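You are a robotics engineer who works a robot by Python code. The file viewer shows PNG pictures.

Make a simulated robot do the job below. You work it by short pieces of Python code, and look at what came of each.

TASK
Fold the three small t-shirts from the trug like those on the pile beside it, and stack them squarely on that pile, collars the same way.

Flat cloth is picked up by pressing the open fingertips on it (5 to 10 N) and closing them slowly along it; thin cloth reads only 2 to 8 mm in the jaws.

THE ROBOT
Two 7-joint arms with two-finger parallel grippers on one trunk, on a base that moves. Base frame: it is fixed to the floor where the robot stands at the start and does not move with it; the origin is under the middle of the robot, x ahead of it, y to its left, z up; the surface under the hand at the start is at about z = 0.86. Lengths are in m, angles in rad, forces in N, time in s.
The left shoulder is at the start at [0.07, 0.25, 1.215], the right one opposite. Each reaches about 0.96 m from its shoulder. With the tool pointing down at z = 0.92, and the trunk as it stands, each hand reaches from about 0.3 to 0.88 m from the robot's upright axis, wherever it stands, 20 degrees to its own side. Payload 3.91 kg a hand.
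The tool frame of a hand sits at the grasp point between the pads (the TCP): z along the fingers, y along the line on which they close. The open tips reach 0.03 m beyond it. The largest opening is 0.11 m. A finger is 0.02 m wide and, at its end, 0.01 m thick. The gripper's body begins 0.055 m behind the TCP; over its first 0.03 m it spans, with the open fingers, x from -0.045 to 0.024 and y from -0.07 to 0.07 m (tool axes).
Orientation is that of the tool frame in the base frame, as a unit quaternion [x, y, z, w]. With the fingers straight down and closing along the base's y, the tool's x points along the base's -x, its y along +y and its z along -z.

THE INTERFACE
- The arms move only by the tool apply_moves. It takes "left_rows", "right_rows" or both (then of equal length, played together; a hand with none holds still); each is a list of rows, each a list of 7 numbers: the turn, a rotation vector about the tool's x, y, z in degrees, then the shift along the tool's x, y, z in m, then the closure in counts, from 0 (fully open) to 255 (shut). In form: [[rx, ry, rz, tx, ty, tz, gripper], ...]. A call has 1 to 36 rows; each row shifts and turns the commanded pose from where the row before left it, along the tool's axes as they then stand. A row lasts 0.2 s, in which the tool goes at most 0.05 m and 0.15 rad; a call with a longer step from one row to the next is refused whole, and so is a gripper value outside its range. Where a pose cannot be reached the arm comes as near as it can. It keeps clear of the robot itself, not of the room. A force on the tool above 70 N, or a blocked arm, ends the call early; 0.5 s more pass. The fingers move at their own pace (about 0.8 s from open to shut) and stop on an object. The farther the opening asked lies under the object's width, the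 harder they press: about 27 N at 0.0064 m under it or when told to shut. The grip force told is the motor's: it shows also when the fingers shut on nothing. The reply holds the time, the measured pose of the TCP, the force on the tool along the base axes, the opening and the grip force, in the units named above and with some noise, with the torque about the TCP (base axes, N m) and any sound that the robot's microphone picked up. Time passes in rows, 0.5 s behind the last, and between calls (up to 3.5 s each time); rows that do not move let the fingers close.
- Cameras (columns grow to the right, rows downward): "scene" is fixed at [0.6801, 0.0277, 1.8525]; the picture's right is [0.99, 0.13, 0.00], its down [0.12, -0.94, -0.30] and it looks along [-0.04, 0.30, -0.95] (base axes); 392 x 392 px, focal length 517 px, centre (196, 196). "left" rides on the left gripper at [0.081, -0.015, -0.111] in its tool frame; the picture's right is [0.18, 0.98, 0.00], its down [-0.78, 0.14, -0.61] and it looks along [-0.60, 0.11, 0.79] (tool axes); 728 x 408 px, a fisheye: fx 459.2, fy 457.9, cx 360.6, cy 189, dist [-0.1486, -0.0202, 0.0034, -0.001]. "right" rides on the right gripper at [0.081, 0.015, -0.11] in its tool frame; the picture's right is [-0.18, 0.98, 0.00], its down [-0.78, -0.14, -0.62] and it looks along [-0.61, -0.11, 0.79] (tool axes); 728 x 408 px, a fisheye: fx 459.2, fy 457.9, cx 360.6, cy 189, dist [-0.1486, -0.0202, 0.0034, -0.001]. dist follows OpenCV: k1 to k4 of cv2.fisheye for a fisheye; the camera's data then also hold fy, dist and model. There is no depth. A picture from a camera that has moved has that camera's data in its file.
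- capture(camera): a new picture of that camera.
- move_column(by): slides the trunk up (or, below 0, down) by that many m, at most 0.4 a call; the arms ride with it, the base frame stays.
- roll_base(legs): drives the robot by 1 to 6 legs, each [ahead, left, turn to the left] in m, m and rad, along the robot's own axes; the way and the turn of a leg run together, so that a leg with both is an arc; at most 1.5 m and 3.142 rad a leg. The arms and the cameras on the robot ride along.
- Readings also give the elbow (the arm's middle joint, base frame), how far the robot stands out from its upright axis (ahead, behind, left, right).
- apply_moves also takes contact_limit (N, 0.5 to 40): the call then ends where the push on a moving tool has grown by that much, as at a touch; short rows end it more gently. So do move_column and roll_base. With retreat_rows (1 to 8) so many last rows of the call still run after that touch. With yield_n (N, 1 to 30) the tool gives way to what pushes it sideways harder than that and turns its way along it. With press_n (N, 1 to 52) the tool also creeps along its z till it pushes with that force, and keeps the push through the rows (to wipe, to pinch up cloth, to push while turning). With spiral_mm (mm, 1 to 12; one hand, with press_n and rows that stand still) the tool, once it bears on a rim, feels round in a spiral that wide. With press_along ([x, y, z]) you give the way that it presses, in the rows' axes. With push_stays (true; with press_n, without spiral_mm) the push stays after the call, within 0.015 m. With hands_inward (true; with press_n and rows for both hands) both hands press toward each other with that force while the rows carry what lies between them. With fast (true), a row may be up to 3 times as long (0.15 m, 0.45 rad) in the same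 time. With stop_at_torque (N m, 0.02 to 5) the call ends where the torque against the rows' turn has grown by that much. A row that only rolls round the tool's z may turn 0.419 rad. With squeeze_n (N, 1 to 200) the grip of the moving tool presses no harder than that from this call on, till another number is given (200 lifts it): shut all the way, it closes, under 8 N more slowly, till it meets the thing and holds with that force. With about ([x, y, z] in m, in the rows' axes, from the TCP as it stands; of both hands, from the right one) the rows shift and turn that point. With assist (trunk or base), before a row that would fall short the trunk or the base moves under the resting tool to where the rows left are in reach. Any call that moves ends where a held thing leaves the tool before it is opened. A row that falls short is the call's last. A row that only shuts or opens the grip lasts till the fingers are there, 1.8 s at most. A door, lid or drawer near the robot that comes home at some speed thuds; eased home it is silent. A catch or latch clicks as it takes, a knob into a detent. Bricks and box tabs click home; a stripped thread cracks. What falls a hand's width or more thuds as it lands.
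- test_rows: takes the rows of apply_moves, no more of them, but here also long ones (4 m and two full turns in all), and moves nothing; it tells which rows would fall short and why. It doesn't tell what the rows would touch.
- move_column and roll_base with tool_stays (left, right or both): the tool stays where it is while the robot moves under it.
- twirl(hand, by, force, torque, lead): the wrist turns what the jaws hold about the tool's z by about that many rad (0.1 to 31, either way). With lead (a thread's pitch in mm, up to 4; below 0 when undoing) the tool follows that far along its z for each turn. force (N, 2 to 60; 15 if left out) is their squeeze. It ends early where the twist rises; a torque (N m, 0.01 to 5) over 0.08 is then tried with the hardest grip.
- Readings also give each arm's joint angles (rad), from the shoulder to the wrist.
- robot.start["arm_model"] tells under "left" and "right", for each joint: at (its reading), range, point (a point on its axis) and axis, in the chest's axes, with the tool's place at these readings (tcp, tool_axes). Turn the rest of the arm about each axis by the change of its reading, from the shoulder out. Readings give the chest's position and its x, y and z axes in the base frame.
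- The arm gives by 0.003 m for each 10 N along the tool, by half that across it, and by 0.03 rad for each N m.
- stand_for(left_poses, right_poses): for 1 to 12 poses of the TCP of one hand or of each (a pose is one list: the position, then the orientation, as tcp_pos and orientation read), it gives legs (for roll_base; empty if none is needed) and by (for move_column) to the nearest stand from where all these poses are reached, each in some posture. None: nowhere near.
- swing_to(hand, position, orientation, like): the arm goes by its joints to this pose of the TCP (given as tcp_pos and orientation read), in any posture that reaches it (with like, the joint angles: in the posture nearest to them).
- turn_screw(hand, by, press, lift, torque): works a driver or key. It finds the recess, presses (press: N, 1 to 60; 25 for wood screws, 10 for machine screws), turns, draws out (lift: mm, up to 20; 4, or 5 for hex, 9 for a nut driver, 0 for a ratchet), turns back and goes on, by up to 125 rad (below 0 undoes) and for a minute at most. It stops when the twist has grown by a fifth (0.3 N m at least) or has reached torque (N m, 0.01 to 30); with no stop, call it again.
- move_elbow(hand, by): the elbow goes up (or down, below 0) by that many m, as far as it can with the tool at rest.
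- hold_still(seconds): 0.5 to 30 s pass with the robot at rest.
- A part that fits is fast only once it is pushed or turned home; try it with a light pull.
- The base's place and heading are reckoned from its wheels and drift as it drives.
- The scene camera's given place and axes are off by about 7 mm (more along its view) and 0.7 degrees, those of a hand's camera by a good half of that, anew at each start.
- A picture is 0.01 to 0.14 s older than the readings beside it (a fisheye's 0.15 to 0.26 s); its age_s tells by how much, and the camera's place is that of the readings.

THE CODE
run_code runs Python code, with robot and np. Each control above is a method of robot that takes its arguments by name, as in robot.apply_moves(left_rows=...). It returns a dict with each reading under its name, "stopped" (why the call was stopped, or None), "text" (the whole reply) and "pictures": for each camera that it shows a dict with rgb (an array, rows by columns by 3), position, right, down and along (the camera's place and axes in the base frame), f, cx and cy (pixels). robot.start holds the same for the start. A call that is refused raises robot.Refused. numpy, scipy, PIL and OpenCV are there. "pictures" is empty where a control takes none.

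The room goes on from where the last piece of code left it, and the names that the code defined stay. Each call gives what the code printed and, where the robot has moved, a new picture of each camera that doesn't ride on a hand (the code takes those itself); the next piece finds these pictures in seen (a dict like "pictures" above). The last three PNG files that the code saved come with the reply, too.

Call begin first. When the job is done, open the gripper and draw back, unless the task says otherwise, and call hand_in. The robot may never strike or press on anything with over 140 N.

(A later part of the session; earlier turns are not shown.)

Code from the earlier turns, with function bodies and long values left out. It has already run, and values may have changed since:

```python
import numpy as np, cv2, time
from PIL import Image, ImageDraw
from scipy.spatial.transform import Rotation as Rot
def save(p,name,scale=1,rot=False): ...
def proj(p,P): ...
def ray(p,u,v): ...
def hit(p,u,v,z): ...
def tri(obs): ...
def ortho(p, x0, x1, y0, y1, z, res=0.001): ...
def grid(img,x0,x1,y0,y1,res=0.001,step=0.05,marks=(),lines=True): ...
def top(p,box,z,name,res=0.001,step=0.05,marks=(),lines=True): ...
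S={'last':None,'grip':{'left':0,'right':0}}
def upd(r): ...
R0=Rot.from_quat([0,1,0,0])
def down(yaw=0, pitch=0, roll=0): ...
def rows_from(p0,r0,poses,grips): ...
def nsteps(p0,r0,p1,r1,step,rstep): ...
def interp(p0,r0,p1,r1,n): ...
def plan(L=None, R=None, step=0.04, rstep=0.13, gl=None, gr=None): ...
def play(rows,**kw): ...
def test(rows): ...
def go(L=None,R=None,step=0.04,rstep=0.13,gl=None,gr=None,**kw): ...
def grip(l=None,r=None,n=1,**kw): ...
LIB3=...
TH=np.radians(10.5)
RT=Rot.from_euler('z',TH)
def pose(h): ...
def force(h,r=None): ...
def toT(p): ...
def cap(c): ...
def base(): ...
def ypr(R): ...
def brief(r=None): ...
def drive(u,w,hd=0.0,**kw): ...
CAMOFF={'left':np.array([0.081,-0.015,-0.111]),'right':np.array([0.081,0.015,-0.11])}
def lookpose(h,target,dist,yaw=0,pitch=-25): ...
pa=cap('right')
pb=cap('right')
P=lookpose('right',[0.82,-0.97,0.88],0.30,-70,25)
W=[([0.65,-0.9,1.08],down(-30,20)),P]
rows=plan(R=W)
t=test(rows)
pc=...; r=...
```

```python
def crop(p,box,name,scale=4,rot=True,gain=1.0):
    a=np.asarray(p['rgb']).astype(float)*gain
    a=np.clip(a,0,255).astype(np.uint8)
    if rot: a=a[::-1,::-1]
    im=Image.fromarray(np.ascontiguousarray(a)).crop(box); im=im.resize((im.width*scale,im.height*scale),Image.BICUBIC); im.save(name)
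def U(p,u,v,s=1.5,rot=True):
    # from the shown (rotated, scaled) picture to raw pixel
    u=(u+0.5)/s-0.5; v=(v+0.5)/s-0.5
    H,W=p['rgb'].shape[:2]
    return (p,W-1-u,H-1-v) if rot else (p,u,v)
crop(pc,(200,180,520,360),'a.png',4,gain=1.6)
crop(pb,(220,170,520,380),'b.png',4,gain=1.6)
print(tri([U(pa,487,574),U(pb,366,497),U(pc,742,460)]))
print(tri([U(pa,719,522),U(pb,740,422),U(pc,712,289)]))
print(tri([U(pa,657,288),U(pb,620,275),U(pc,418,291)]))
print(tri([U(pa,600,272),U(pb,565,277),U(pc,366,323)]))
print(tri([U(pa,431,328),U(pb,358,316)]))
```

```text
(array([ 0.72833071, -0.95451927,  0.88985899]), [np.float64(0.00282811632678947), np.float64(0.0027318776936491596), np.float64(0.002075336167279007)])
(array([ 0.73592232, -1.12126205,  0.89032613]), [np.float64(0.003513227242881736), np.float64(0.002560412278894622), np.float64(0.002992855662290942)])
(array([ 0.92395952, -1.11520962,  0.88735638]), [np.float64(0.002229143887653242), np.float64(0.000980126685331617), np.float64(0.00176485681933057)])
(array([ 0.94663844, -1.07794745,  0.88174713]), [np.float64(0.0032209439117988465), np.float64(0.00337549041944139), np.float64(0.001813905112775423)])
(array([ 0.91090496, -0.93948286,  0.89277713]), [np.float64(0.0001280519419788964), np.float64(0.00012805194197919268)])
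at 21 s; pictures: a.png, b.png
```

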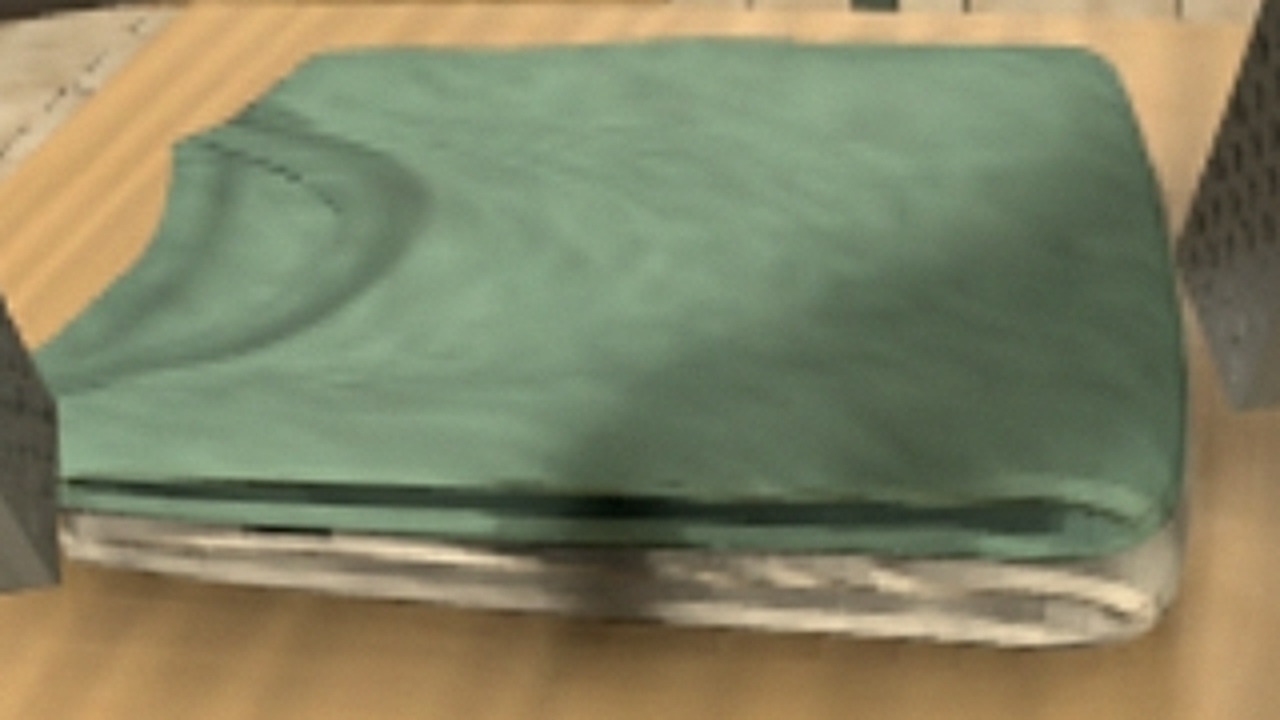

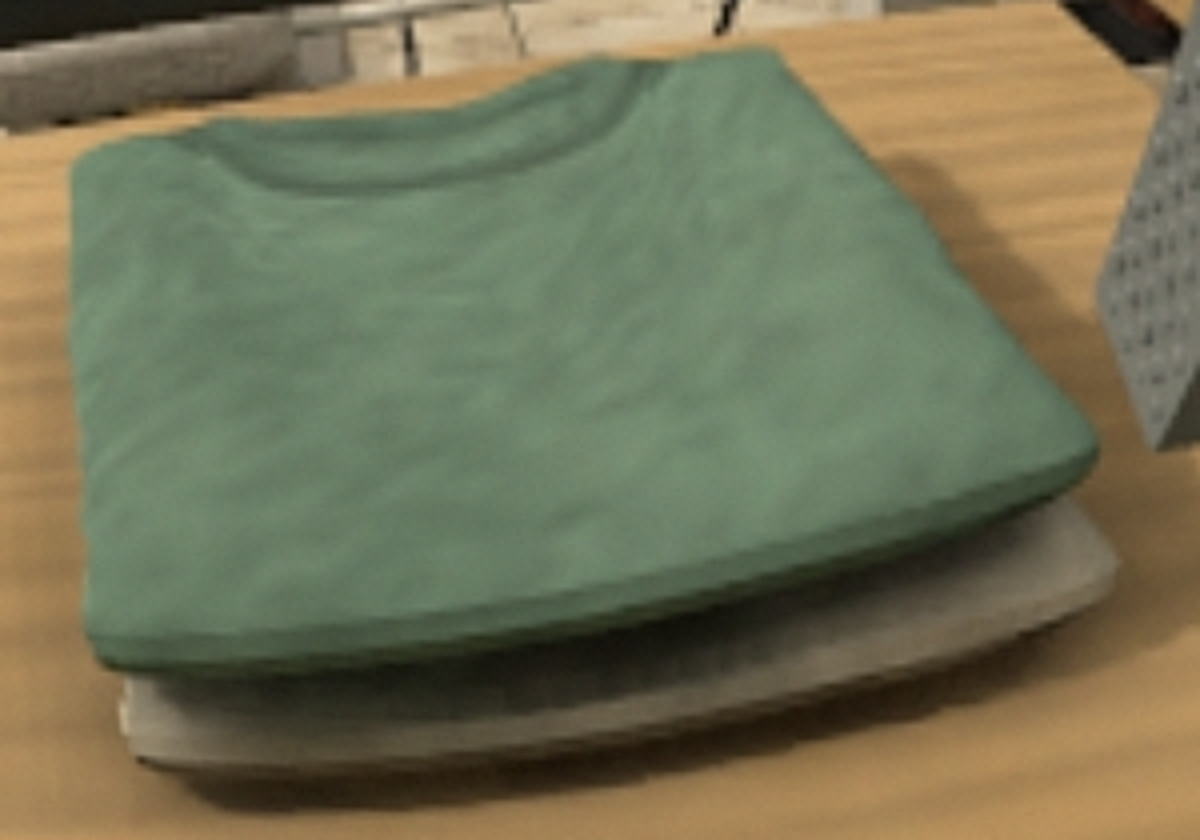

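```python
r=go(R=[([0.68,-0.9,1.15],down(-30,10)),([0.62,-0.98,1.2],down(0,0))])
r=drive(0.15,-0.45); brief()
r=go(L=([0.68,-0.28,0.95],down(0,0)),R=([0.68,-0.62,0.95],down(0,0)),gl=160,gr=160); brief()
for h in('left','right'):
    p,q=pose(h)
    r=go(**{h[0].upper():([p[0],p[1],0.86],down(0,0))},step=0.01,contact_limit=4); brief()
    print(r['text'][-700:])
```

```text
t=26.2 stopped=None base=[ 0.153 -0.447 -0.012] chest z=1.211
 l p=[ 0.6068 -0.0709  1.1923] ypr=[-0.5 -0.1 -0.1] F=[-0.1  0.5 -0.1] gap=0.1099 gf=0.1 j=[-0.24  2.12  0.45  2.06  2.11 -1.46  0.65]
 r p=[ 0.6636 -0.678   1.1973] ypr=[-0.5  0.2  0.2] F=[-0.2  0.1  0.6] gap=0.1099 gf=0.0 j=[ 2.07  0.86 -1.71  1.94 -1.18  1.67 -2.07]
t=29.1 stopped=None base=[ 0.153 -0.447 -0.012] chest z=1.209
 l p=[ 0.6812 -0.2809  0.9512] ypr=[ 0.2 -0.1  0. ] F=[ 0.3  0.2 -1.5] gap=0.0402 gf=0.1 j=[-1.14  2.56  0.83  1.97  1.75 -1.    1.21]
 r p=[ 0.6798 -0.6203  0.9504] ypr=[0.1 0.  0.1] F=[0.7 0.6 0.9] gap=0.0409 gf=0.0 j=[ 1.7   0.71 -1.92  1.96 -1.58  1.29 -1.92]
SHORT left 0.0903 0.004 time_s: 30.3
left_tcp_pos: [0.7192, -0.1526, 0.9503]
left_orientation: [-0.093, 0.996, 0.0, -0.001]
left_wrist_force: [-0.9, -0.2, 0.0]
left_moment: [0.01, 0.0, -0.03]
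left_finger_gap: 0.0402
left_grasp_force: 0.1
left_joint angles: [-1.14, 2.56, 0.831, 1.974, 1.742, -0.991, 1.218]
left_elbow: [0.53
t=30.3 stopped=None base=[ 0.153 -0.447 -0.012] chest z=1.209
 l p=[ 0.6793 -0.2811  0.9503] ypr=[ 0.2 -0.1  0. ] F=[-0.9 -0.   0. ] gap=0.0402 gf=0.1 j=[-1.14  2.56  0.83  1.97  1.74 -0.99  1.22]
 r p=[ 0.6801 -0.6202  0.9503] ypr=[0.1 0.  0.1] F=[-0.8  0.1 -0.4] gap=0.0409 gf=0.1 j=[ 1.7   0.71 -1.92  1.96 -1.58  1.29 -1.92]
 end (1 is at the shoulder); short by 0.007 m and 0.0 rad)
right_tcp_pos: [0.7817, -0.4859, 0.9503]
right_orientation: [-0.092, 0.996, 0.001, 0.0]
right_wrist_force: [-0.8, 0.0, -0.4]
right_moment: [0.01, 0.01, 0.02]
right_finger_gap: 0.0409
right_grasp_force: 0.1
right_joint angles: [1.705, 0.71, -1.922, 1.958, -1.578, 1.288, -1.916]
right_elbow: [0.702, -0.8335, 1.2476]
left joints allow a turn about the tool's z of: [4.189, -1.745]
trunk travel left (down, up): [-0.647, 0.293]
robot x, y, heading: [0.2319, -0.4119, 0.171]
stands out: [0.575, 0.29, 0.541, 0.575]
chest position: [0.2398, -0.4119, 1.2092]
chest axes: [[0.9848, 0.1739, -0.004], [-0.1739, 0.9848, 0.0001], [0.004, 0.0006, 1.0]]
STOPPED: stopped in row 8 (right hand): the force on the tool changed by as much as was asked; the commanded pose now lies on the row's line, as far along as the tool got
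t=33.6 stopped=stopped in row 8 (right hand): the force on the tool changed by as much as was asked; the commanded pose now lies on the row's line, as far along as the tool got base=[ 0.153 -0.447 -0.012] chest z=1.209
 l p=[ 0.6794 -0.2811  0.9502] ypr=[ 0.2 -0.1  0. ] F=[-0.4 -0.  -0.9] gap=0.0402 gf=0.1 j=[-1.14  2.56  0.83  1.97  1.74 -0.99  1.22]
 r p=[ 0.6799 -0.6215  0.8902] ypr=[ 0.1 -0.   0. ] F=[-0.4 -0.5  0.9] gap=0.0409 gf=0.0 j=[ 1.6   0.69 -1.96  1.92 -1.68  1.22 -1.91]
0.3, -0.6, 0.9]
right_moment: [-0.03, -0.02, -0.03]
right_finger_gap: 0.0409
right_grasp_force: 0.0
right_joint angles: [1.602, 0.688, -1.958, 1.916, -1.679, 1.215, -1.906]
right_elbow: [0.7047, -0.8315, 1.2144]
right joints allow a turn about the tool's z of: [4.887, -1.047]
trunk travel left (down, up): [-0.645, 0.295]
robot x, y, heading: [0.2319, -0.4119, 0.171]
stands out: [0.576, 0.29, 0.541, 0.569]
chest position: [0.24, -0.4119, 1.2091]
chest axes: [[0.9848, 0.1739, -0.0041], [-0.1739, 0.9848, 0.0001], [0.0041, 0.0007, 1.0]]
stopped in row 8 (right hand): the force on the tool changed by as much as was asked; the commanded pose now lies on the row's line, as far along as the tool got
at 34 s; pictures: scene
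```

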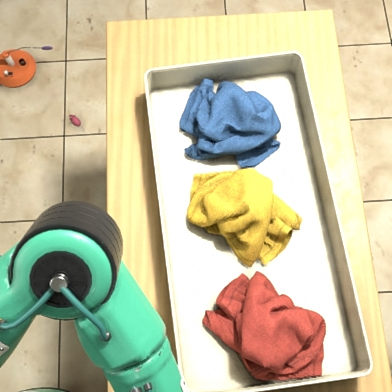

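```python
LIB4=r'''
from scipy.optimize import least_squares
AM=robot.start['arm_model']
def chest():
    r=S['last']; C=np.array(r['chest axes']).T
    return RT.inv().apply(np.array(r['chest position'])),RT.inv().as_matrix()@C
def fk(h,q,ch=None):
    m=AM[h]; R=np.eye(3); t=np.zeros(3); pts=[]
    for i in range(7):
        a=np.array(m['axis'][i]); a=a/np.linalg.norm(a); p=np.array(m['point'][i]); pts.append(R@p+t)
        Ri=cv2.Rodrigues(a*(q[i]-m['at'][i]))[0]
        t=t+R@(p-Ri@p); R=R@Ri
    P=R@np.array(m['tcp'])+t; Q=R@np.array(m['tool_axes']).T
    c,C=ch or chest()
    return c+C@P,Rot.from_matrix(C@Q),[c+C@x for x in pts]
def ik(h,P,Q,q0,ch=None,wreg=0.002,margin=0.03):
    rg=np.array(AM[h]['range']); lo,hi=rg[:,0]+margin,rg[:,1]-margin; ch=ch or chest()
    q0=np.clip(q0,lo+1e-4,hi-1e-4)
    def f(q):
        p,r,_=fk(h,q,ch); return np.concatenate([p-P,0.3*(r*Q.inv()).as_rotvec(),wreg*(q-q0)])
    s=least_squares(f,q0,bounds=(lo,hi),max_nfev=60); return s.x,np.linalg.norm(s.fun[:6])
def joints(h): return np.array(S['last'][h+'_joint angles'])
def swing(h,P,Q,like=None):
    kw={} if like is None else {'like':[float(v) for v in like]}
    r=upd(robot.swing_to(hand=h,position=[float(v) for v in RT.apply(P)],orientation=[float(v) for v in (RT*Q).as_quat()],**kw))
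    if r['stopped']: print('STOPPED',r['stopped'])
    return r
def column(by,**kw):
    r=upd(robot.move_column(by=float(by),**kw))
    if r['stopped']: print('STOPPED',r['stopped'])
    return r
'''
open('lib4.py','w').write(LIB4); exec(LIB4)
for h in('left','right'):
    p,q,pts=fk(h,joints(h)); print(h,p,ypr(q),pts[3])
qr=joints('right')
import itertools
for sg in itertools.product([1,-1],repeat=4):
    q=qr*np.array([1,1,sg[0],1,sg[1],sg[2],sg[3]]); p,r_,pts=fk('left',q); print(sg,np.round(p,3),ypr(r_),np.round(pts[3],3))
```

```text
left [ 0.67553602 -0.28117055  0.95146992] [ 0.1  0.2 -0. ] [0.54741502 0.00427806 1.34032685]
right [ 0.67717669 -0.62195634  0.89131464] [-0.1  0.1  0.1] [ 0.54346195 -0.9428166   1.2111928 ]
(1, 1, 1, 1) [ 0.68  -0.286  0.892] [-0.9  0.2 -0. ] [0.552 0.037 1.212]
(1, 1, 1, -1) [ 0.68  -0.286  0.892] [-1.425e+02 -1.000e-01  1.000e-01] [0.552 0.037 1.212]
(1, 1, -1, 1) [ 0.718 -0.404  1.226] [  33.1   12.5 -140.9] [0.552 0.037 1.212]
(1, 1, -1, -1) [ 0.718 -0.404  1.226] [-176.5   12.3  140.9] [0.552 0.037 1.212]
(1, -1, 1, 1) [ 0.754 -0.39   1.222] [-143.    -1.4  137.6] [0.552 0.037 1.212]
(1, -1, 1, -1) [ 0.754 -0.39   1.222] [   7.   -23.6 -143.6] [0.552 0.037 1.212]
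(1, -1, -1, 1) [ 0.644 -0.299  0.896] [-176.9   11.     3.5] [0.552 0.037 1.212]
(1, -1, -1, -1) [ 0.644 -0.299  0.896] [ 42.2 -10.7   4.2] [0.552 0.037 1.212]
(-1, 1, 1, 1) [0.154 0.353 1.204] [ 70.1 -24.7 141.7] [0.528 0.065 1.211]
(-1, 1, 1, -1) [0.154 0.353 1.204] [-139.1   -1.3 -135.5] [0.528 0.065 1.211]
(-1, 1, -1, 1) [0.227 0.217 0.883] [ 35.2 -10.6  -6.3] [0.528 0.065 1.211]
(-1, 1, -1, -1) [0.227 0.217 0.883] [-105.6   12.2   -1.7] [0.528 0.065 1.211]
(-1, -1, 1, 1) [0.248 0.249 0.879] [-139.7   -0.     2. ] [0.528 0.065 1.211]
(-1, -1, 1, -1) [0.248 0.249 0.879] [78.7 -1.2 -1.6] [0.528 0.065 1.211]
(-1, -1, -1, 1) [0.133 0.321 1.208] [-106.1   13.5 -139.1] [0.528 0.065 1.211]
(-1, -1, -1, -1) [0.133 0.321 1.208] [ 45.2  12.3 138.8] [0.528 0.065 1.211]
at 34 s; pictures: none, as the robot has not moved
```

```python
r=go(L=([0.68,-0.20,1.25],down(0,0)),R=([0.66,-0.75,1.2],down(0,0)),gl=0,gr=0); brief()
r=swing('left',[0.68,-0.18,1.25],down(0,0),like=[2.07,0.86,-1.71,1.94,-1.18,1.67,-2.07]); brief(); print(r['text'][-400:])
```

```text
t=36.5 stopped=None base=[ 0.153 -0.447 -0.012] chest z=1.209
 l p=[ 0.6788 -0.1983  1.2485] ypr=[ 0.2 -0.  -0.1] F=[ 0.9  0.  -0.1] gap=0.1100 gf=0.1 j=[-0.67  2.35  1.    1.83  2.17 -1.56  0.86]
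 r p=[ 0.6589 -0.7499  1.1998] ypr=[ 0.1 -0.1  0.1] F=[-0.2 -0.3 -1.4] gap=0.1100 gf=0.1 j=[ 2.1   1.01 -1.74  1.94 -1.2   1.74 -2.22]
t=43.8 stopped=None base=[ 0.153 -0.447 -0.012] chest z=1.210
 l p=[ 0.6798 -0.1816  1.2506] ypr=[ 0.2 -0.1  0. ] F=[-0.7  0.4 -0.6] gap=0.1100 gf=0.2 j=[ 2.2   0.9  -1.77  1.83 -1.12  1.76 -2.2 ]
 r p=[ 0.6593 -0.7498  1.2001] ypr=[ 0.1 -0.1  0.1] F=[-0.3  0.1  0.3] gap=0.1100 gf=0.0 j=[ 2.1   1.01 -1.74  1.94 -1.21  1.74 -2.22]
0.11
right_grasp_force: 0.0
right_joint angles: [2.103, 1.011, -1.738, 1.939, -1.206, 1.735, -2.215]
right_elbow: [0.6016, -0.9352, 1.3242]
trunk travel left (down, up): [-0.645, 0.295]
robot x, y, heading: [0.2319, -0.4119, 0.171]
stands out: [0.575, 0.29, 0.629, 0.655]
chest position: [0.2405, -0.4124, 1.2103]
chest axes: [[0.9848, 0.1739, -0.0034], [-0.1739, 0.9848, 0.0], [0.0034, 0.0006, 1.0]]
at 44 s; pictures: scene
```

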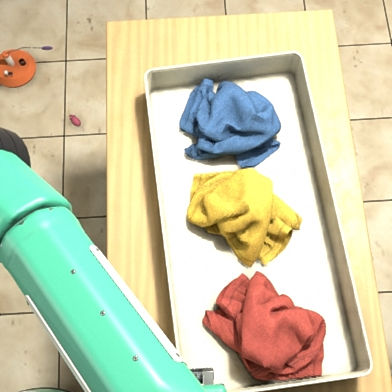

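```python
LIB5=r'''
def _mask(poly,rot):
    m=np.zeros((612,1092),np.uint8); cv2.fillPoly(m,[np.array(poly,np.int32)],255)
    m=cv2.dilate(m,np.ones((15,15),np.uint8)); m=cv2.resize(m,(728,408),interpolation=cv2.INTER_AREA)
    if rot: m=m[::-1,::-1]
    ok=(m<10).astype(np.uint8); v,u=np.mgrid[:408,:728]
    ok[np.hypot(u-360.6,v-189)>345]=0; ok[:2]=0; ok[-2:]=0; ok[:,:2]=0; ok[:,-2:]=0
    return np.ascontiguousarray(ok)
MASK={'right':_mask([(85,0),(960,0),(945,150),(935,215),(900,228),(850,355),(825,362),(795,420),(765,428),(738,370),(765,280),(755,228),(260,290),(325,420),(325,495),(285,492),(245,440),(225,437),(148,315),(115,270),(125,185),(85,60)],True),
      'left':_mask([(85,612),(95,520),(125,465),(90,410),(110,340),(135,310),(175,300),(225,185),(255,178),(290,125),(328,125),(328,195),(280,300),(265,348),(820,415),(765,280),(785,198),(820,203),(850,268),(878,280),(940,415),(965,420),(982,520),(995,612)],False)}
DIST={h:cv2.distanceTransform(MASK[h],cv2.DIST_L2,5) for h in MASK}
def cap(c):
    p=toT(robot.capture(camera=c)['pictures'][c]); p['cam']=c; return p
def mosaic(ps,box,z,res=0.0007,sharp=6):
    x0,x1,y0,y1=box
    xs=np.arange(x1,x0,-res); ys=np.arange(y1,y0,-res)
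    X,Y=np.meshgrid(xs,ys,indexing='ij'); P=np.stack([X,Y,np.full_like(X,z)],-1)
    acc=np.zeros(X.shape+(3,)); ws=np.zeros(X.shape)
    for p in ps:
        uv=proj(p,P).astype(np.float32)
        im=cv2.remap(np.ascontiguousarray(np.asarray(p['rgb']).astype(np.uint8)),uv[...,0],uv[...,1],cv2.INTER_CUBIC,borderValue=0).astype(float)
        d=cv2.remap(DIST[p['cam']],uv[...,0],uv[...,1],cv2.INTER_LINEAR,borderValue=0).astype(float)
        w=np.minimum(d,90.0)**sharp
        acc+=im*w[...,None]; ws+=w
    return np.clip(acc/np.maximum(ws,1e-9)[...,None],0,255).astype(np.uint8)
def mos(ps,box,z,name,res=0.0007,step=0.05,marks=(),lines=True,gain=1.25):
    a=np.clip(mosaic(ps,box,z,res).astype(float)*gain,0,255).astype(np.uint8)
    im=grid(a,*box,res,step,marks,lines); im.save(name); return a
'''
open('lib5.py','w').write(LIB5); exec(LIB5)
r=column(0.12)
PL=lookpose('left',[0.64,-0.42,0.86],0.62,0,-25); PR=lookpose('right',[0.88,-0.5,0.86],0.62,0,-15)
print(PL[0],PR[0])
PL=(np.array([0.64,-0.33,1.35]),down(0,-28)); PR=(np.array([0.72,-0.58,1.35]),down(0,-15))
rows=plan(L=PL,R=PR); print(test(rows))
```

```text
[ 0.63411026 -0.44213322  1.3432066 ] [ 0.79055061 -0.47786678  1.33580879]
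every row is in reach
at 46 s; pictures: scene
```

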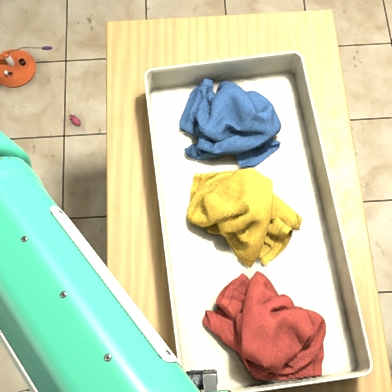

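```python
r=go(L=PL,R=PR); brief()
a=cap('left'); b=cap('right')
PL2=(np.array([0.72,-0.33,1.35]),down(0,-15)); PR2=(np.array([0.64,-0.58,1.35]),down(0,-28))
r=go(L=PL2,R=PR2); brief()
c=cap('left'); d=cap('right')
BOX=(0.45,1.08,-0.95,-0.05)
mos([a,b,c,d],BOX,0.86,'a.png',0.0008)
save(c,'b.png',1.5,True)
```

```text
t=48.0 stopped=None base=[ 0.153 -0.447 -0.012] chest z=1.329
 l p=[ 0.6375 -0.329   1.3501] ypr=[ -0.1 -27.5   0.2] F=[-1.2 -1.  -0.3] gap=0.1100 gf=0.0 j=[ 2.08  0.55 -1.76  1.68 -0.7   1.82 -1.98]
 r p=[ 0.719  -0.5811  1.352 ] ypr=[ -0.1 -14.8  -0. ] F=[-0.2 -0.4 -0.2] gap=0.1100 gf=0.2 j=[ 2.03  0.51 -1.7   1.51 -0.96  1.83 -2.1 ]
t=49.7 stopped=None base=[ 0.153 -0.447 -0.012] chest z=1.330
 l p=[ 0.7211 -0.3311  1.3486] ypr=[ -0.2 -15.3  -0. ] F=[-0.3 -0.7  0.8] gap=0.1100 gf=0.0 j=[ 2.08  0.49 -1.79  1.51 -0.9   1.77 -2.12]
 r p=[ 0.6418 -0.5816  1.35  ] ypr=[  0.1 -28.    0.2] F=[0.3 0.8 0.2] gap=0.1100 gf=0.0 j=[ 2.02  0.56 -1.68  1.67 -0.74  1.87 -1.96]
at 50 s; pictures: scene, a.png, b.png
```

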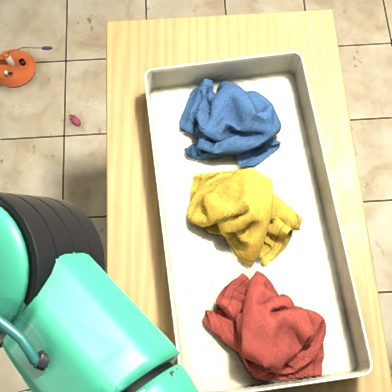

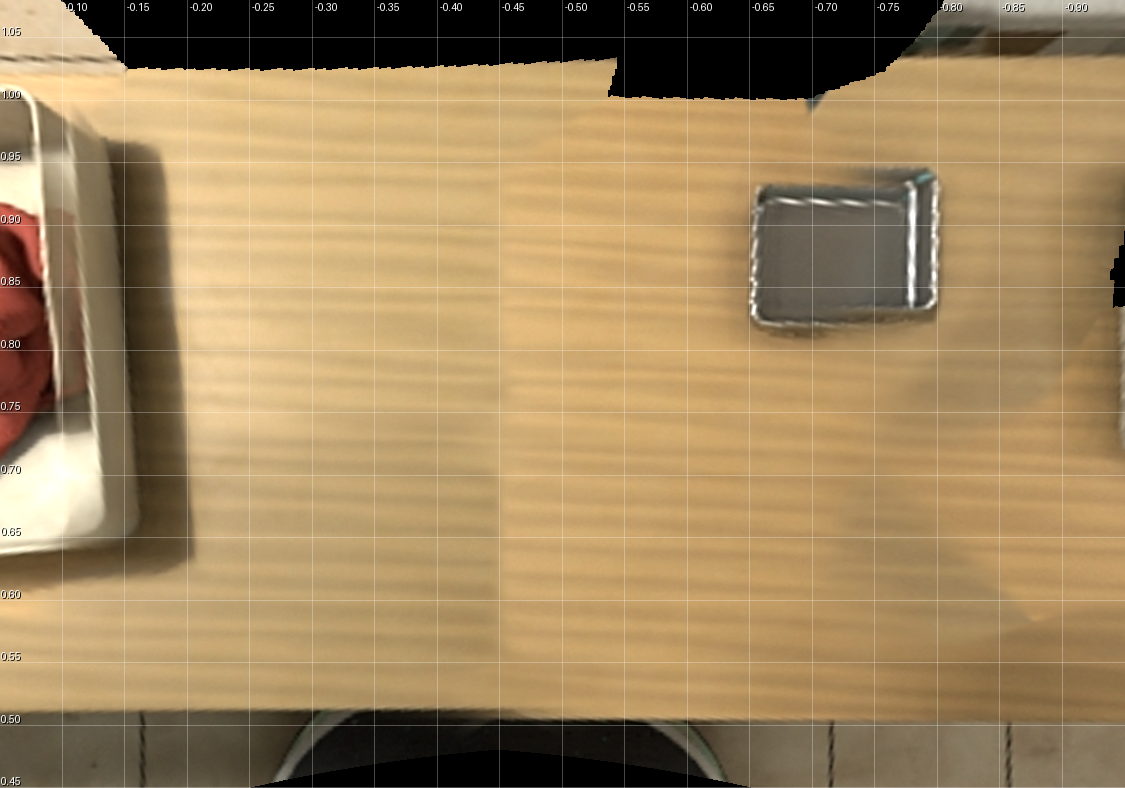

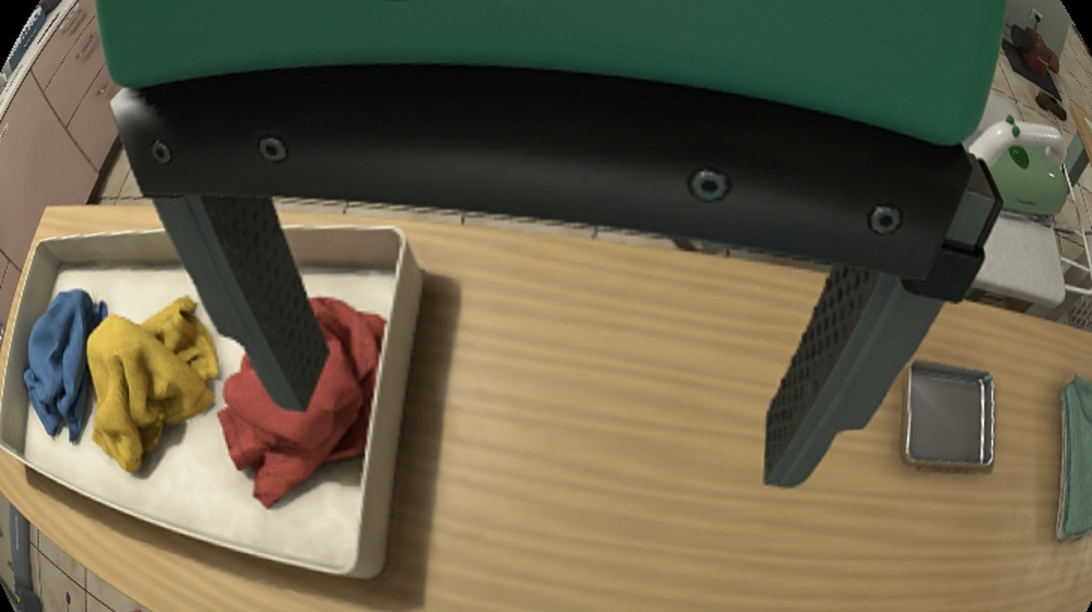

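```python
r=go(R=([0.62,-0.75,1.25],down(0,0)))
P=lookpose('left',[0.80,-0.035,0.88],0.42,0,-15); print(P[0])
rows=plan(L=P); print(test(rows))
r=go(L=P); brief()
a=cap('left'); save(a,'a.png',1.5,True)
mos([a],(0.62,0.97,-0.2,0.15),0.88,'b.png',0.00035,lines=False)
```

```text
[ 0.75520124 -0.04515476  1.16031868]
every row is in reach
t=54.8 stopped=None base=[ 0.153 -0.447 -0.012] chest z=1.330
 l p=[ 0.7562 -0.0452  1.1612] ypr=[  0.2 -14.9  -0.2] F=[ 0.  -1.   0.1] gap=0.1100 gf=0.0 j=[ 1.86  0.96 -1.96  1.49 -1.27  1.66 -2.64]
 r p=[ 0.6171 -0.7468  1.2509] ypr=[-0.2  0.2 -0.1] F=[-0.2  0.3 -0.4] gap=0.1100 gf=0.1 j=[ 2.01  1.11 -1.76  2.14 -1.3   1.64 -2.13]
at 55 s; pictures: scene, a.png, b.png
```

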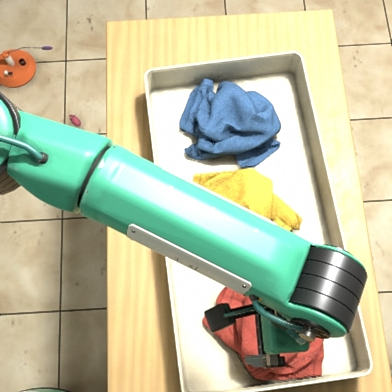

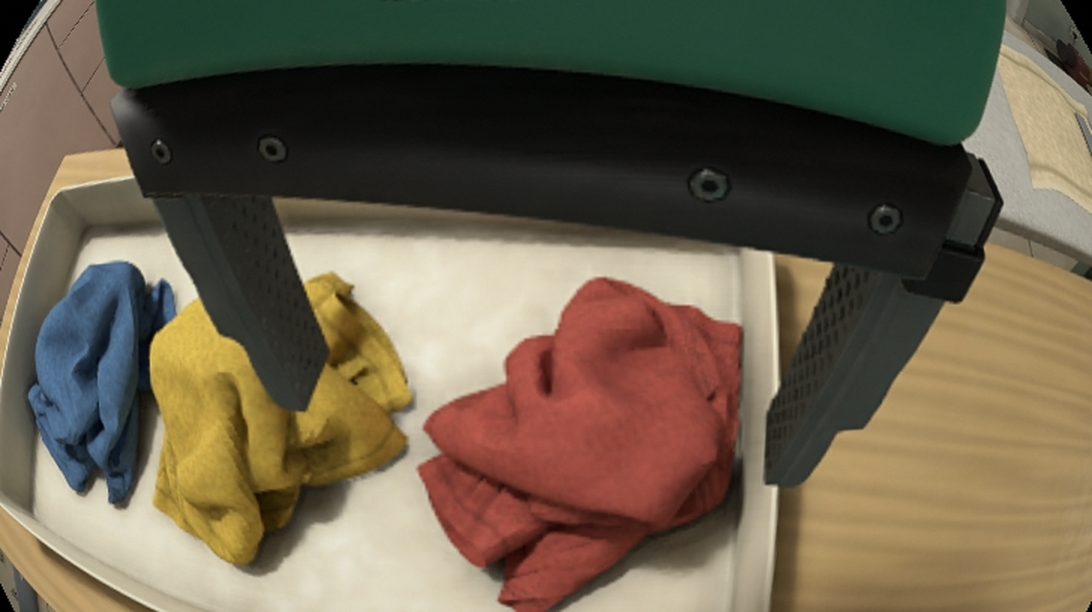

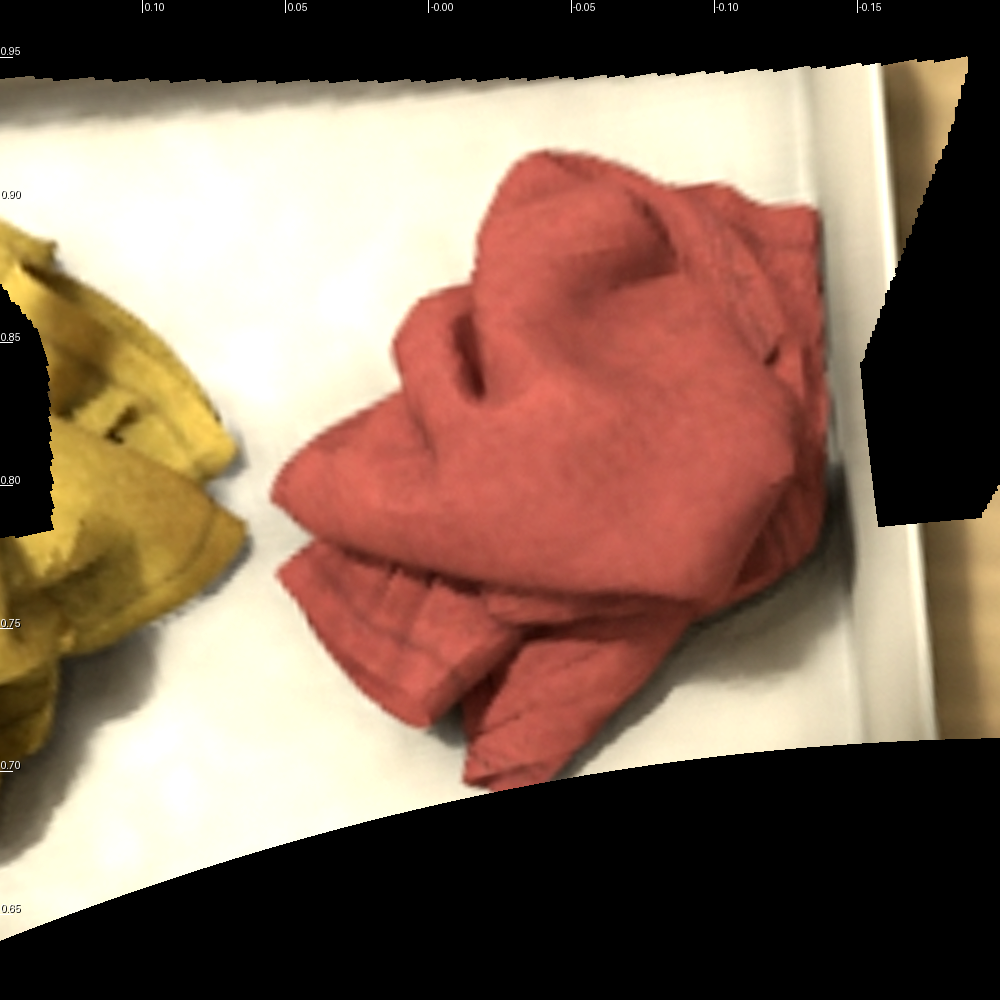

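```python
LIB6=r'''
def cnt(gap): return int(round(255*(1-gap/0.11)))
def K(h): return h[0].upper()
def gk(h): return 'g'+h[0]
def descend(h,dz=0.05,lim=3.0):
    p,q=pose(h); rows=plan(**{K(h):(p-np.array([0,0,dz]),q)},step=0.005)
    r=upd(robot.apply_moves(**{h+'_rows':rows[h][:36]},contact_limit=lim)); return r
def close_press(hs,press=6,n=8,along=None):
    rows={}
    for h in hs:
        g0=S['grip'][h]; rows[h]=[[0,0,0,0,0,0,g0]]*2+[[0,0,0,0,0,0,int(round(g0+(255-g0)*k/n))] for k in range(1,n+1)]+[[0,0,0,0,0,0,255]]*2
    kw={} if along is None else {'press_along':[float(v) for v in along]}
    return play(rows,press_n=press,**kw)
'''
open('lib6.py','w').write(LIB6); exec(LIB6)
t0=time.time()
r=go(L=[([0.742,0.022,1.05],down(45,0)),([0.742,0.022,0.93],down(45,0))],gl=cnt(0.045)); brief()
a=cap('left'); save(a,'a.png',1.5,True)
r=descend('left',0.05); brief()
r=close_press(['left']); brief(); print(r['text'][-300:])
p,q=pose('left')
r=go(L=(p+[0,0,0.06],q),step=0.02); brief()
a=cap('left'); save(a,'b.png',1.5,True); print(time.time()-t0)
```

```text
t=57.3 stopped=None base=[ 0.153 -0.447 -0.012] chest z=1.331
 l p=[0.7438 0.0237 0.9284] ypr=[44.9 -0.2 -0.1] F=[-1.  -0.2 -0.1] gap=0.0448 gf=0.0 j=[ 1.55  1.05 -2.12  1.48 -1.52  1.   -1.92]
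 r p=[ 0.6174 -0.7464  1.2507] ypr=[-0.2  0.2 -0.1] F=[-0.7 -0.7  0. ] gap=0.1100 gf=0.0 j=[ 2.01  1.11 -1.76  2.14 -1.3   1.64 -2.13]
t=59.9 stopped=stopped in row 9 (left hand): the force on the tool changed by as much as was asked; the commanded pose now lies on the row's line, as far along as the tool got base=[ 0.153 -0.447 -0.012] chest z=1.331
 l p=[0.7432 0.0226 0.8974] ypr=[44.8  0.1 -0.3] F=[0.8 0.1 1.7] gap=0.0448 gf=0.0 j=[ 1.48  1.02 -2.11  1.44 -1.53  0.95 -1.93]
 r p=[ 0.6174 -0.7467  1.2507] ypr=[-0.2  0.2 -0.1] F=[-0.3 -0.1 -0.1] gap=0.1100 gf=0.1 j=[ 2.01  1.11 -1.76  2.14 -1.3   1.64 -2.13]
t=67.7 stopped=None base=[ 0.153 -0.447 -0.012] chest z=1.331
 l p=[0.7426 0.0224 0.897 ] ypr=[44.7  0.2 -0.4] F=[ 0.2 -0.1  6.5] gap=0.0053 gf=6.3 j=[ 1.48  1.02 -2.11  1.44 -1.54  0.95 -1.93]
 r p=[ 0.6169 -0.7471  1.251 ] ypr=[-0.2  0.2 -0.1] F=[-0.  -0.2 -0.3] gap=0.1100 gf=0.2 j=[ 2.01  1.11 -1.76  2.14 -1.3   1.64 -2.13]
out the tool's z of: [1.047, -4.887]
trunk travel left (down, up): [-0.766, 0.174]
robot x, y, heading: [0.2319, -0.4119, 0.171]
stands out: [0.639, 0.29, 0.659, 0.675]
chest position: [0.2392, -0.4123, 1.3313]
chest axes: [[0.9848, 0.1739, -0.0029], [-0.1739, 0.9848, 0.0001], [0.0029, 0.0004, 1.0]]
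t=68.9 stopped=None base=[ 0.153 -0.447 -0.012] chest z=1.331
 l p=[0.7424 0.0215 0.9546] ypr=[44.8  0.1 -0.3] F=[-0.7 -0.3  0.7] gap=0.0030 gf=27.1 j=[ 1.58  1.08 -2.08  1.52 -1.54  1.07 -1.92]
 r p=[ 0.6169 -0.7467  1.2511] ypr=[-0.3  0.2 -0.1] F=[-1.  -0.7  0.5] gap=0.1100 gf=0.1 j=[ 2.01  1.11 -1.76  2.14 -1.3   1.64 -2.13]
109.82022380828857
at 69 s; pictures: scene, a.png, b.png
```

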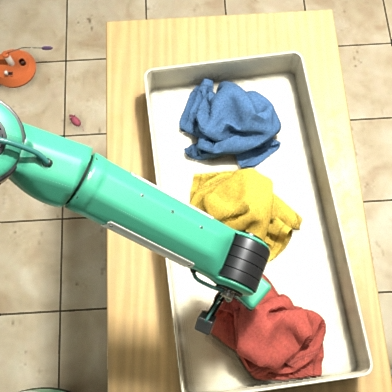

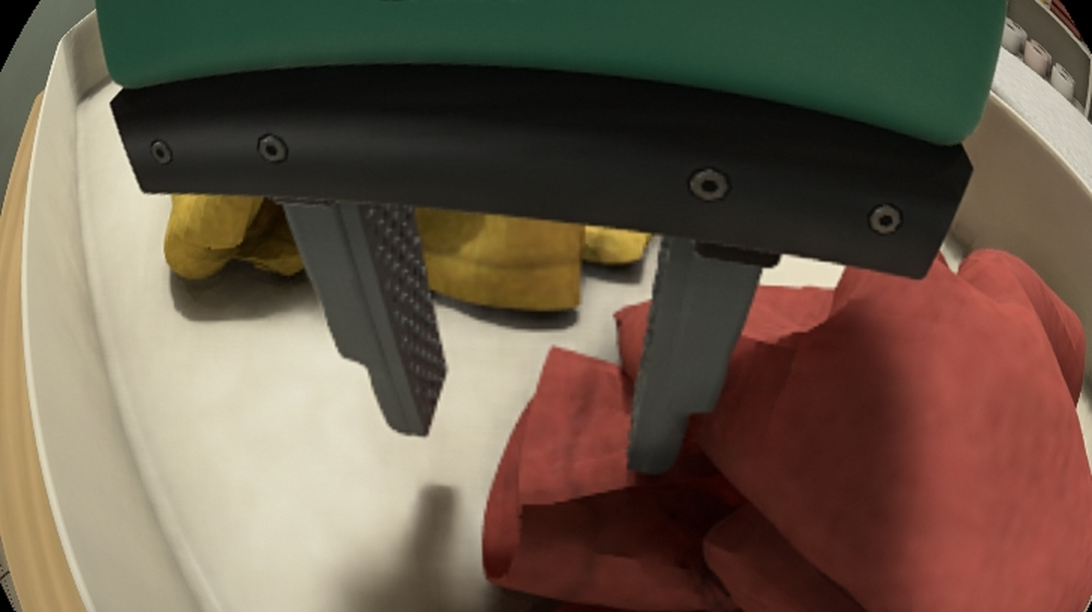

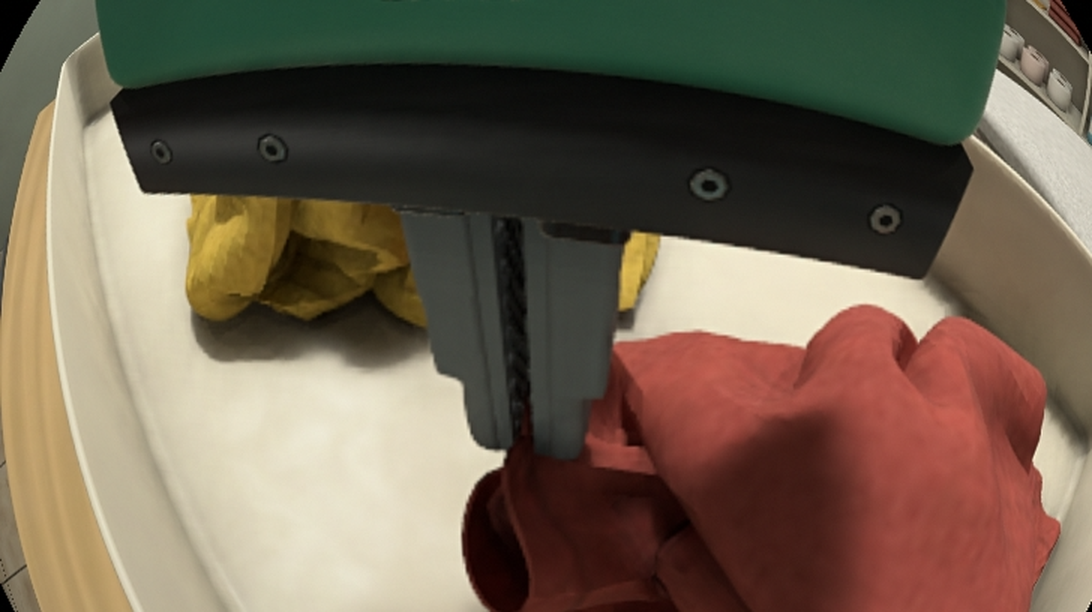

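```python
t0=time.time()
W=[([0.76,-0.02,1.2],down(45,0)),([0.70,-0.05,1.45],down(45,25))]
rows=plan(L=W); print(test(rows))
r=go(L=W,step=0.04); brief()
W=[([0.72,-0.36,1.48],down(0,40))]
rows=plan(L=W); print(test(rows))
PR=lookpose('right',[0.72,-0.36,1.18],0.55,40,50); print(PR[0])
print(test(plan(R=PR))); print(time.time()-t0)
```

```text
every row is in reach
t=72.4 stopped=None base=[ 0.153 -0.447 -0.012] chest z=1.331
 l p=[ 0.7025 -0.0509  1.4489] ypr=[45.  25.1  0.3] F=[-0.9 -0.1 -1. ] gap=0.0030 gf=27.3 j=[ 2.39  1.02 -1.83  1.79 -1.52  1.89 -1.69]
 r p=[ 0.6173 -0.747   1.251 ] ypr=[-0.2  0.2 -0.1] F=[-0.4  0.2 -0.9] gap=0.1100 gf=0.1 j=[ 2.01  1.11 -1.76  2.14 -1.3   1.64 -2.13]
every row is in reach
[ 0.40152559 -0.60381176  1.28548911]
right hand would fall short: row 4, 5, 6, 7, 8, 9 (row 4: joint 4 at its end (1 is at the shoulder); short by 0.017 m and 0.07 rad; the last pose is in reach with the trunk moved by -0.2 m; with assist the robot looks for a place from which the rows are in reach)
30.053340196609497
at 73 s; pictures: scene
```

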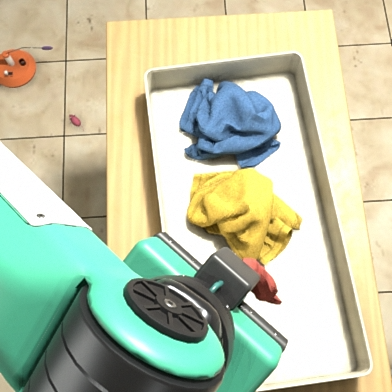

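```python
LIB7=r'''
def lookat(h,C,T,ydir):
    # camera at C, middle of the free view on T, tool y as near as can be to ydir
    C=np.array(C,float); d=np.array(T,float)-C; d/=np.linalg.norm(d)
    a=np.radians(29); dt=np.array([-np.sin(a),0.035 if h=='left' else -0.035,np.cos(a)]); dt/=np.linalg.norm(dt)
    R=Rot.align_vectors([d,ydir],[dt,[0,1,0]],weights=[np.inf,1])[0]
    return (C-R.apply(CAMOFF[h]),R)
def reach(h,P):
    q,e=ik(h,P[0],P[1],joints(h)); return np.round(q,2),round(e,4)
'''
open('lib7.py','w').write(LIB7); exec(LIB7)
r=go(L=W); brief()
for yd in([0,0,1],[0,0,-1],[-1,0,0],[1,0,0]):
  for C in([0.55,-0.92,1.25],[0.7,-0.95,1.25]):
    P=lookat('right',C,[0.74,-0.36,1.18],yd); print(yd,np.round(P[0],3),reach('right',P),test(plan(R=P))[:120])
```

```text
t=79.0 stopped=None base=[ 0.153 -0.447 -0.012] chest z=1.332
 l p=[ 0.7199 -0.3606  1.4818] ypr=[-0.4 39.8  0.4] F=[-0.3 -0.4 -0.4] gap=0.0030 gf=26.8 j=[ 2.32  0.55 -1.65  1.85 -1.55  1.52 -1.84]
 r p=[ 0.6174 -0.7489  1.2509] ypr=[-0.2  0.2 -0. ] F=[0.5 0.2 0.1] gap=0.1100 gf=0.0 j=[ 2.01  1.11 -1.76  2.14 -1.31  1.64 -2.13]
[0, 0, 1] [ 0.61  -0.799  1.224] (array([ 0.33,  1.21, -0.29,  1.79, -0.41,  1.46, -2.97]), np.float64(0.0001)) every row is in reach
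[0, 0, 1] [ 0.727 -0.818  1.224] (array([ 0.95,  0.9 , -0.74,  1.21, -0.49,  1.91, -2.97]), np.float64(0.0001)) every row is in reach
[0, 0, -1] [ 0.577 -0.785  1.244] (array([ 2.53,  1.28, -2.54,  2.48, -2.83,  0.45, -2.97]), np.float64(0.1898)) right hand would fall short: row 8, 9, 10, 11, 12, 13, 14, 15, 16, 17, 18, 19, 20 (row 8: joint 4 at its end (1 is at th
[0, 0, -1] [ 0.692 -0.813  1.244] (array([ 2.38,  1.26, -2.54,  1.85, -2.83, -0.59, -2.97]), np.float64(0.1765)) right hand would fall short: row 12, 13, 14, 15, 16, 17, 18, 19, 20, 21, 22 (row 12: joint 3, 7 at its end (1 is at the 
[-1, 0, 0] [ 0.603 -0.793  1.252] (array([ 2.53,  1.4 , -2.54,  2.47, -1.78,  0.54, -2.97]), np.float64(0.1575)) right hand would fall short: row 8, 9, 10, 11, 12, 13 (row 8: joint 7 at its end (1 is at the shoulder); short by 0.004 
[-1, 0, 0] [ 0.719 -0.814  1.251] (array([ 2.26,  1.15, -2.54,  2.18, -2.02,  0.09, -2.97]), np.float64(0.2287)) right hand would fall short: row 7, 8, 9, 10, 11, 12, 13, 14 (row 7: joint 7 at its end (1 is at the shoulder); short by
[1, 0, 0] [ 0.584 -0.791  1.216] (array([ 1.62,  1.58, -2.17,  2.04,  0.56,  1.11, -2.49]), np.float64(0.0)) every row is in reach
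[1, 0, 0] [ 0.699 -0.817  1.217] (array([ 1.36,  1.27, -1.79,  1.57,  0.46,  1.38, -2.14]), np.float64(0.0)) every row is in reach
at 81 s; pictures: scene
```

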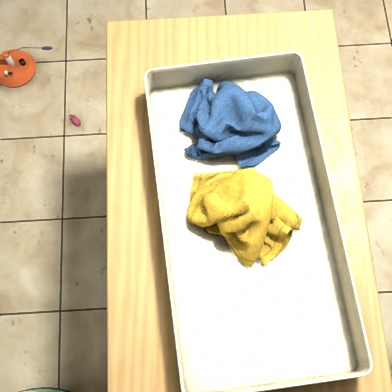

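```python
def upright(p,name,scale=1.5,gain=1.2,cropbox=None):
    a=np.clip(np.asarray(p['rgb']).astype(float)*gain,0,255).astype(np.uint8)
    dz=p['down'][2]; rz=p['right'][2]
    k=(0 if dz<0 else 2) if abs(dz)>abs(rz) else (1 if rz>0 else 3)
    im=Image.fromarray(np.ascontiguousarray(np.rot90(a,k)))
    im=im.resize((int(im.width*scale),int(im.height*scale)),Image.LANCZOS); im.save(name); return k
def side(p,O,e1,e2,a0,a1,b0,b1,name,res=0.0007,gain=1.3,step=0.05,marks=()):
    # picture of the plane O + a*e1 + b*e2 ; right = e1, up = e2
    A,B=np.meshgrid(np.arange(a0,a1,res),np.arange(b1,b0,-res))
    P=np.array(O,float)+A[...,None]*np.array(e1,float)+B[...,None]*np.array(e2,float)
    uv=proj(p,P).astype(np.float32)
    a=cv2.remap(np.ascontiguousarray(np.asarray(p['rgb']).astype(np.uint8)),uv[...,0],uv[...,1],cv2.INTER_CUBIC,borderValue=0)
    im=Image.fromarray(np.clip(a*gain,0,255).astype(np.uint8)); d=ImageDraw.Draw(im,'RGBA')
    for b in np.arange(np.ceil(b0/step)*step,b1,step):
        r=(b1-b)/res; d.line([(0,r),(im.width,r)],fill=(255,255,255,50)); d.text((2,r-11),'%.2f'%b,fill=(255,255,0,255))
    for x in np.arange(np.ceil(a0/step)*step,a1,step):
        c=(x-a0)/res; d.line([(c,0),(c,im.height)],fill=(255,255,255,50)); d.text((c+2,2),'%.2f'%x,fill=(255,255,0,255))
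    if name: im.save(name)
    return im
t0=time.time()
P=lookat('right',[0.6,-0.92,1.25],[0.74,-0.36,1.18],[0,0,1])
r=go(R=P); brief()
a=cap('right'); upright(a,'a.png')
side(a,[0,-0.36,0],[1,0,0],[0,0,1],0.5,1.0,0.83,1.53,'b.png'); print(time.time()-t0)
```

```text
t=88.5 stopped=None base=[ 0.153 -0.447 -0.012] chest z=1.331
 l p=[ 0.7198 -0.3605  1.4819] ypr=[-0.4 39.8  0.4] F=[-0.3 -0.3 -0.3] gap=0.0030 gf=27.3 j=[ 2.32  0.55 -1.65  1.85 -1.55  1.51 -1.85]
 r p=[ 0.65   -0.7946  1.2232] ypr=[14.8 -2.5 85.7] F=[ 0.2  0.6 -0.6] gap=0.1100 gf=0.0 j=[ 0.67  1.18 -0.63  1.65 -0.39  1.54 -3.01]
35.7815055847168
at 89 s; pictures: scene, a.png, b.png
```

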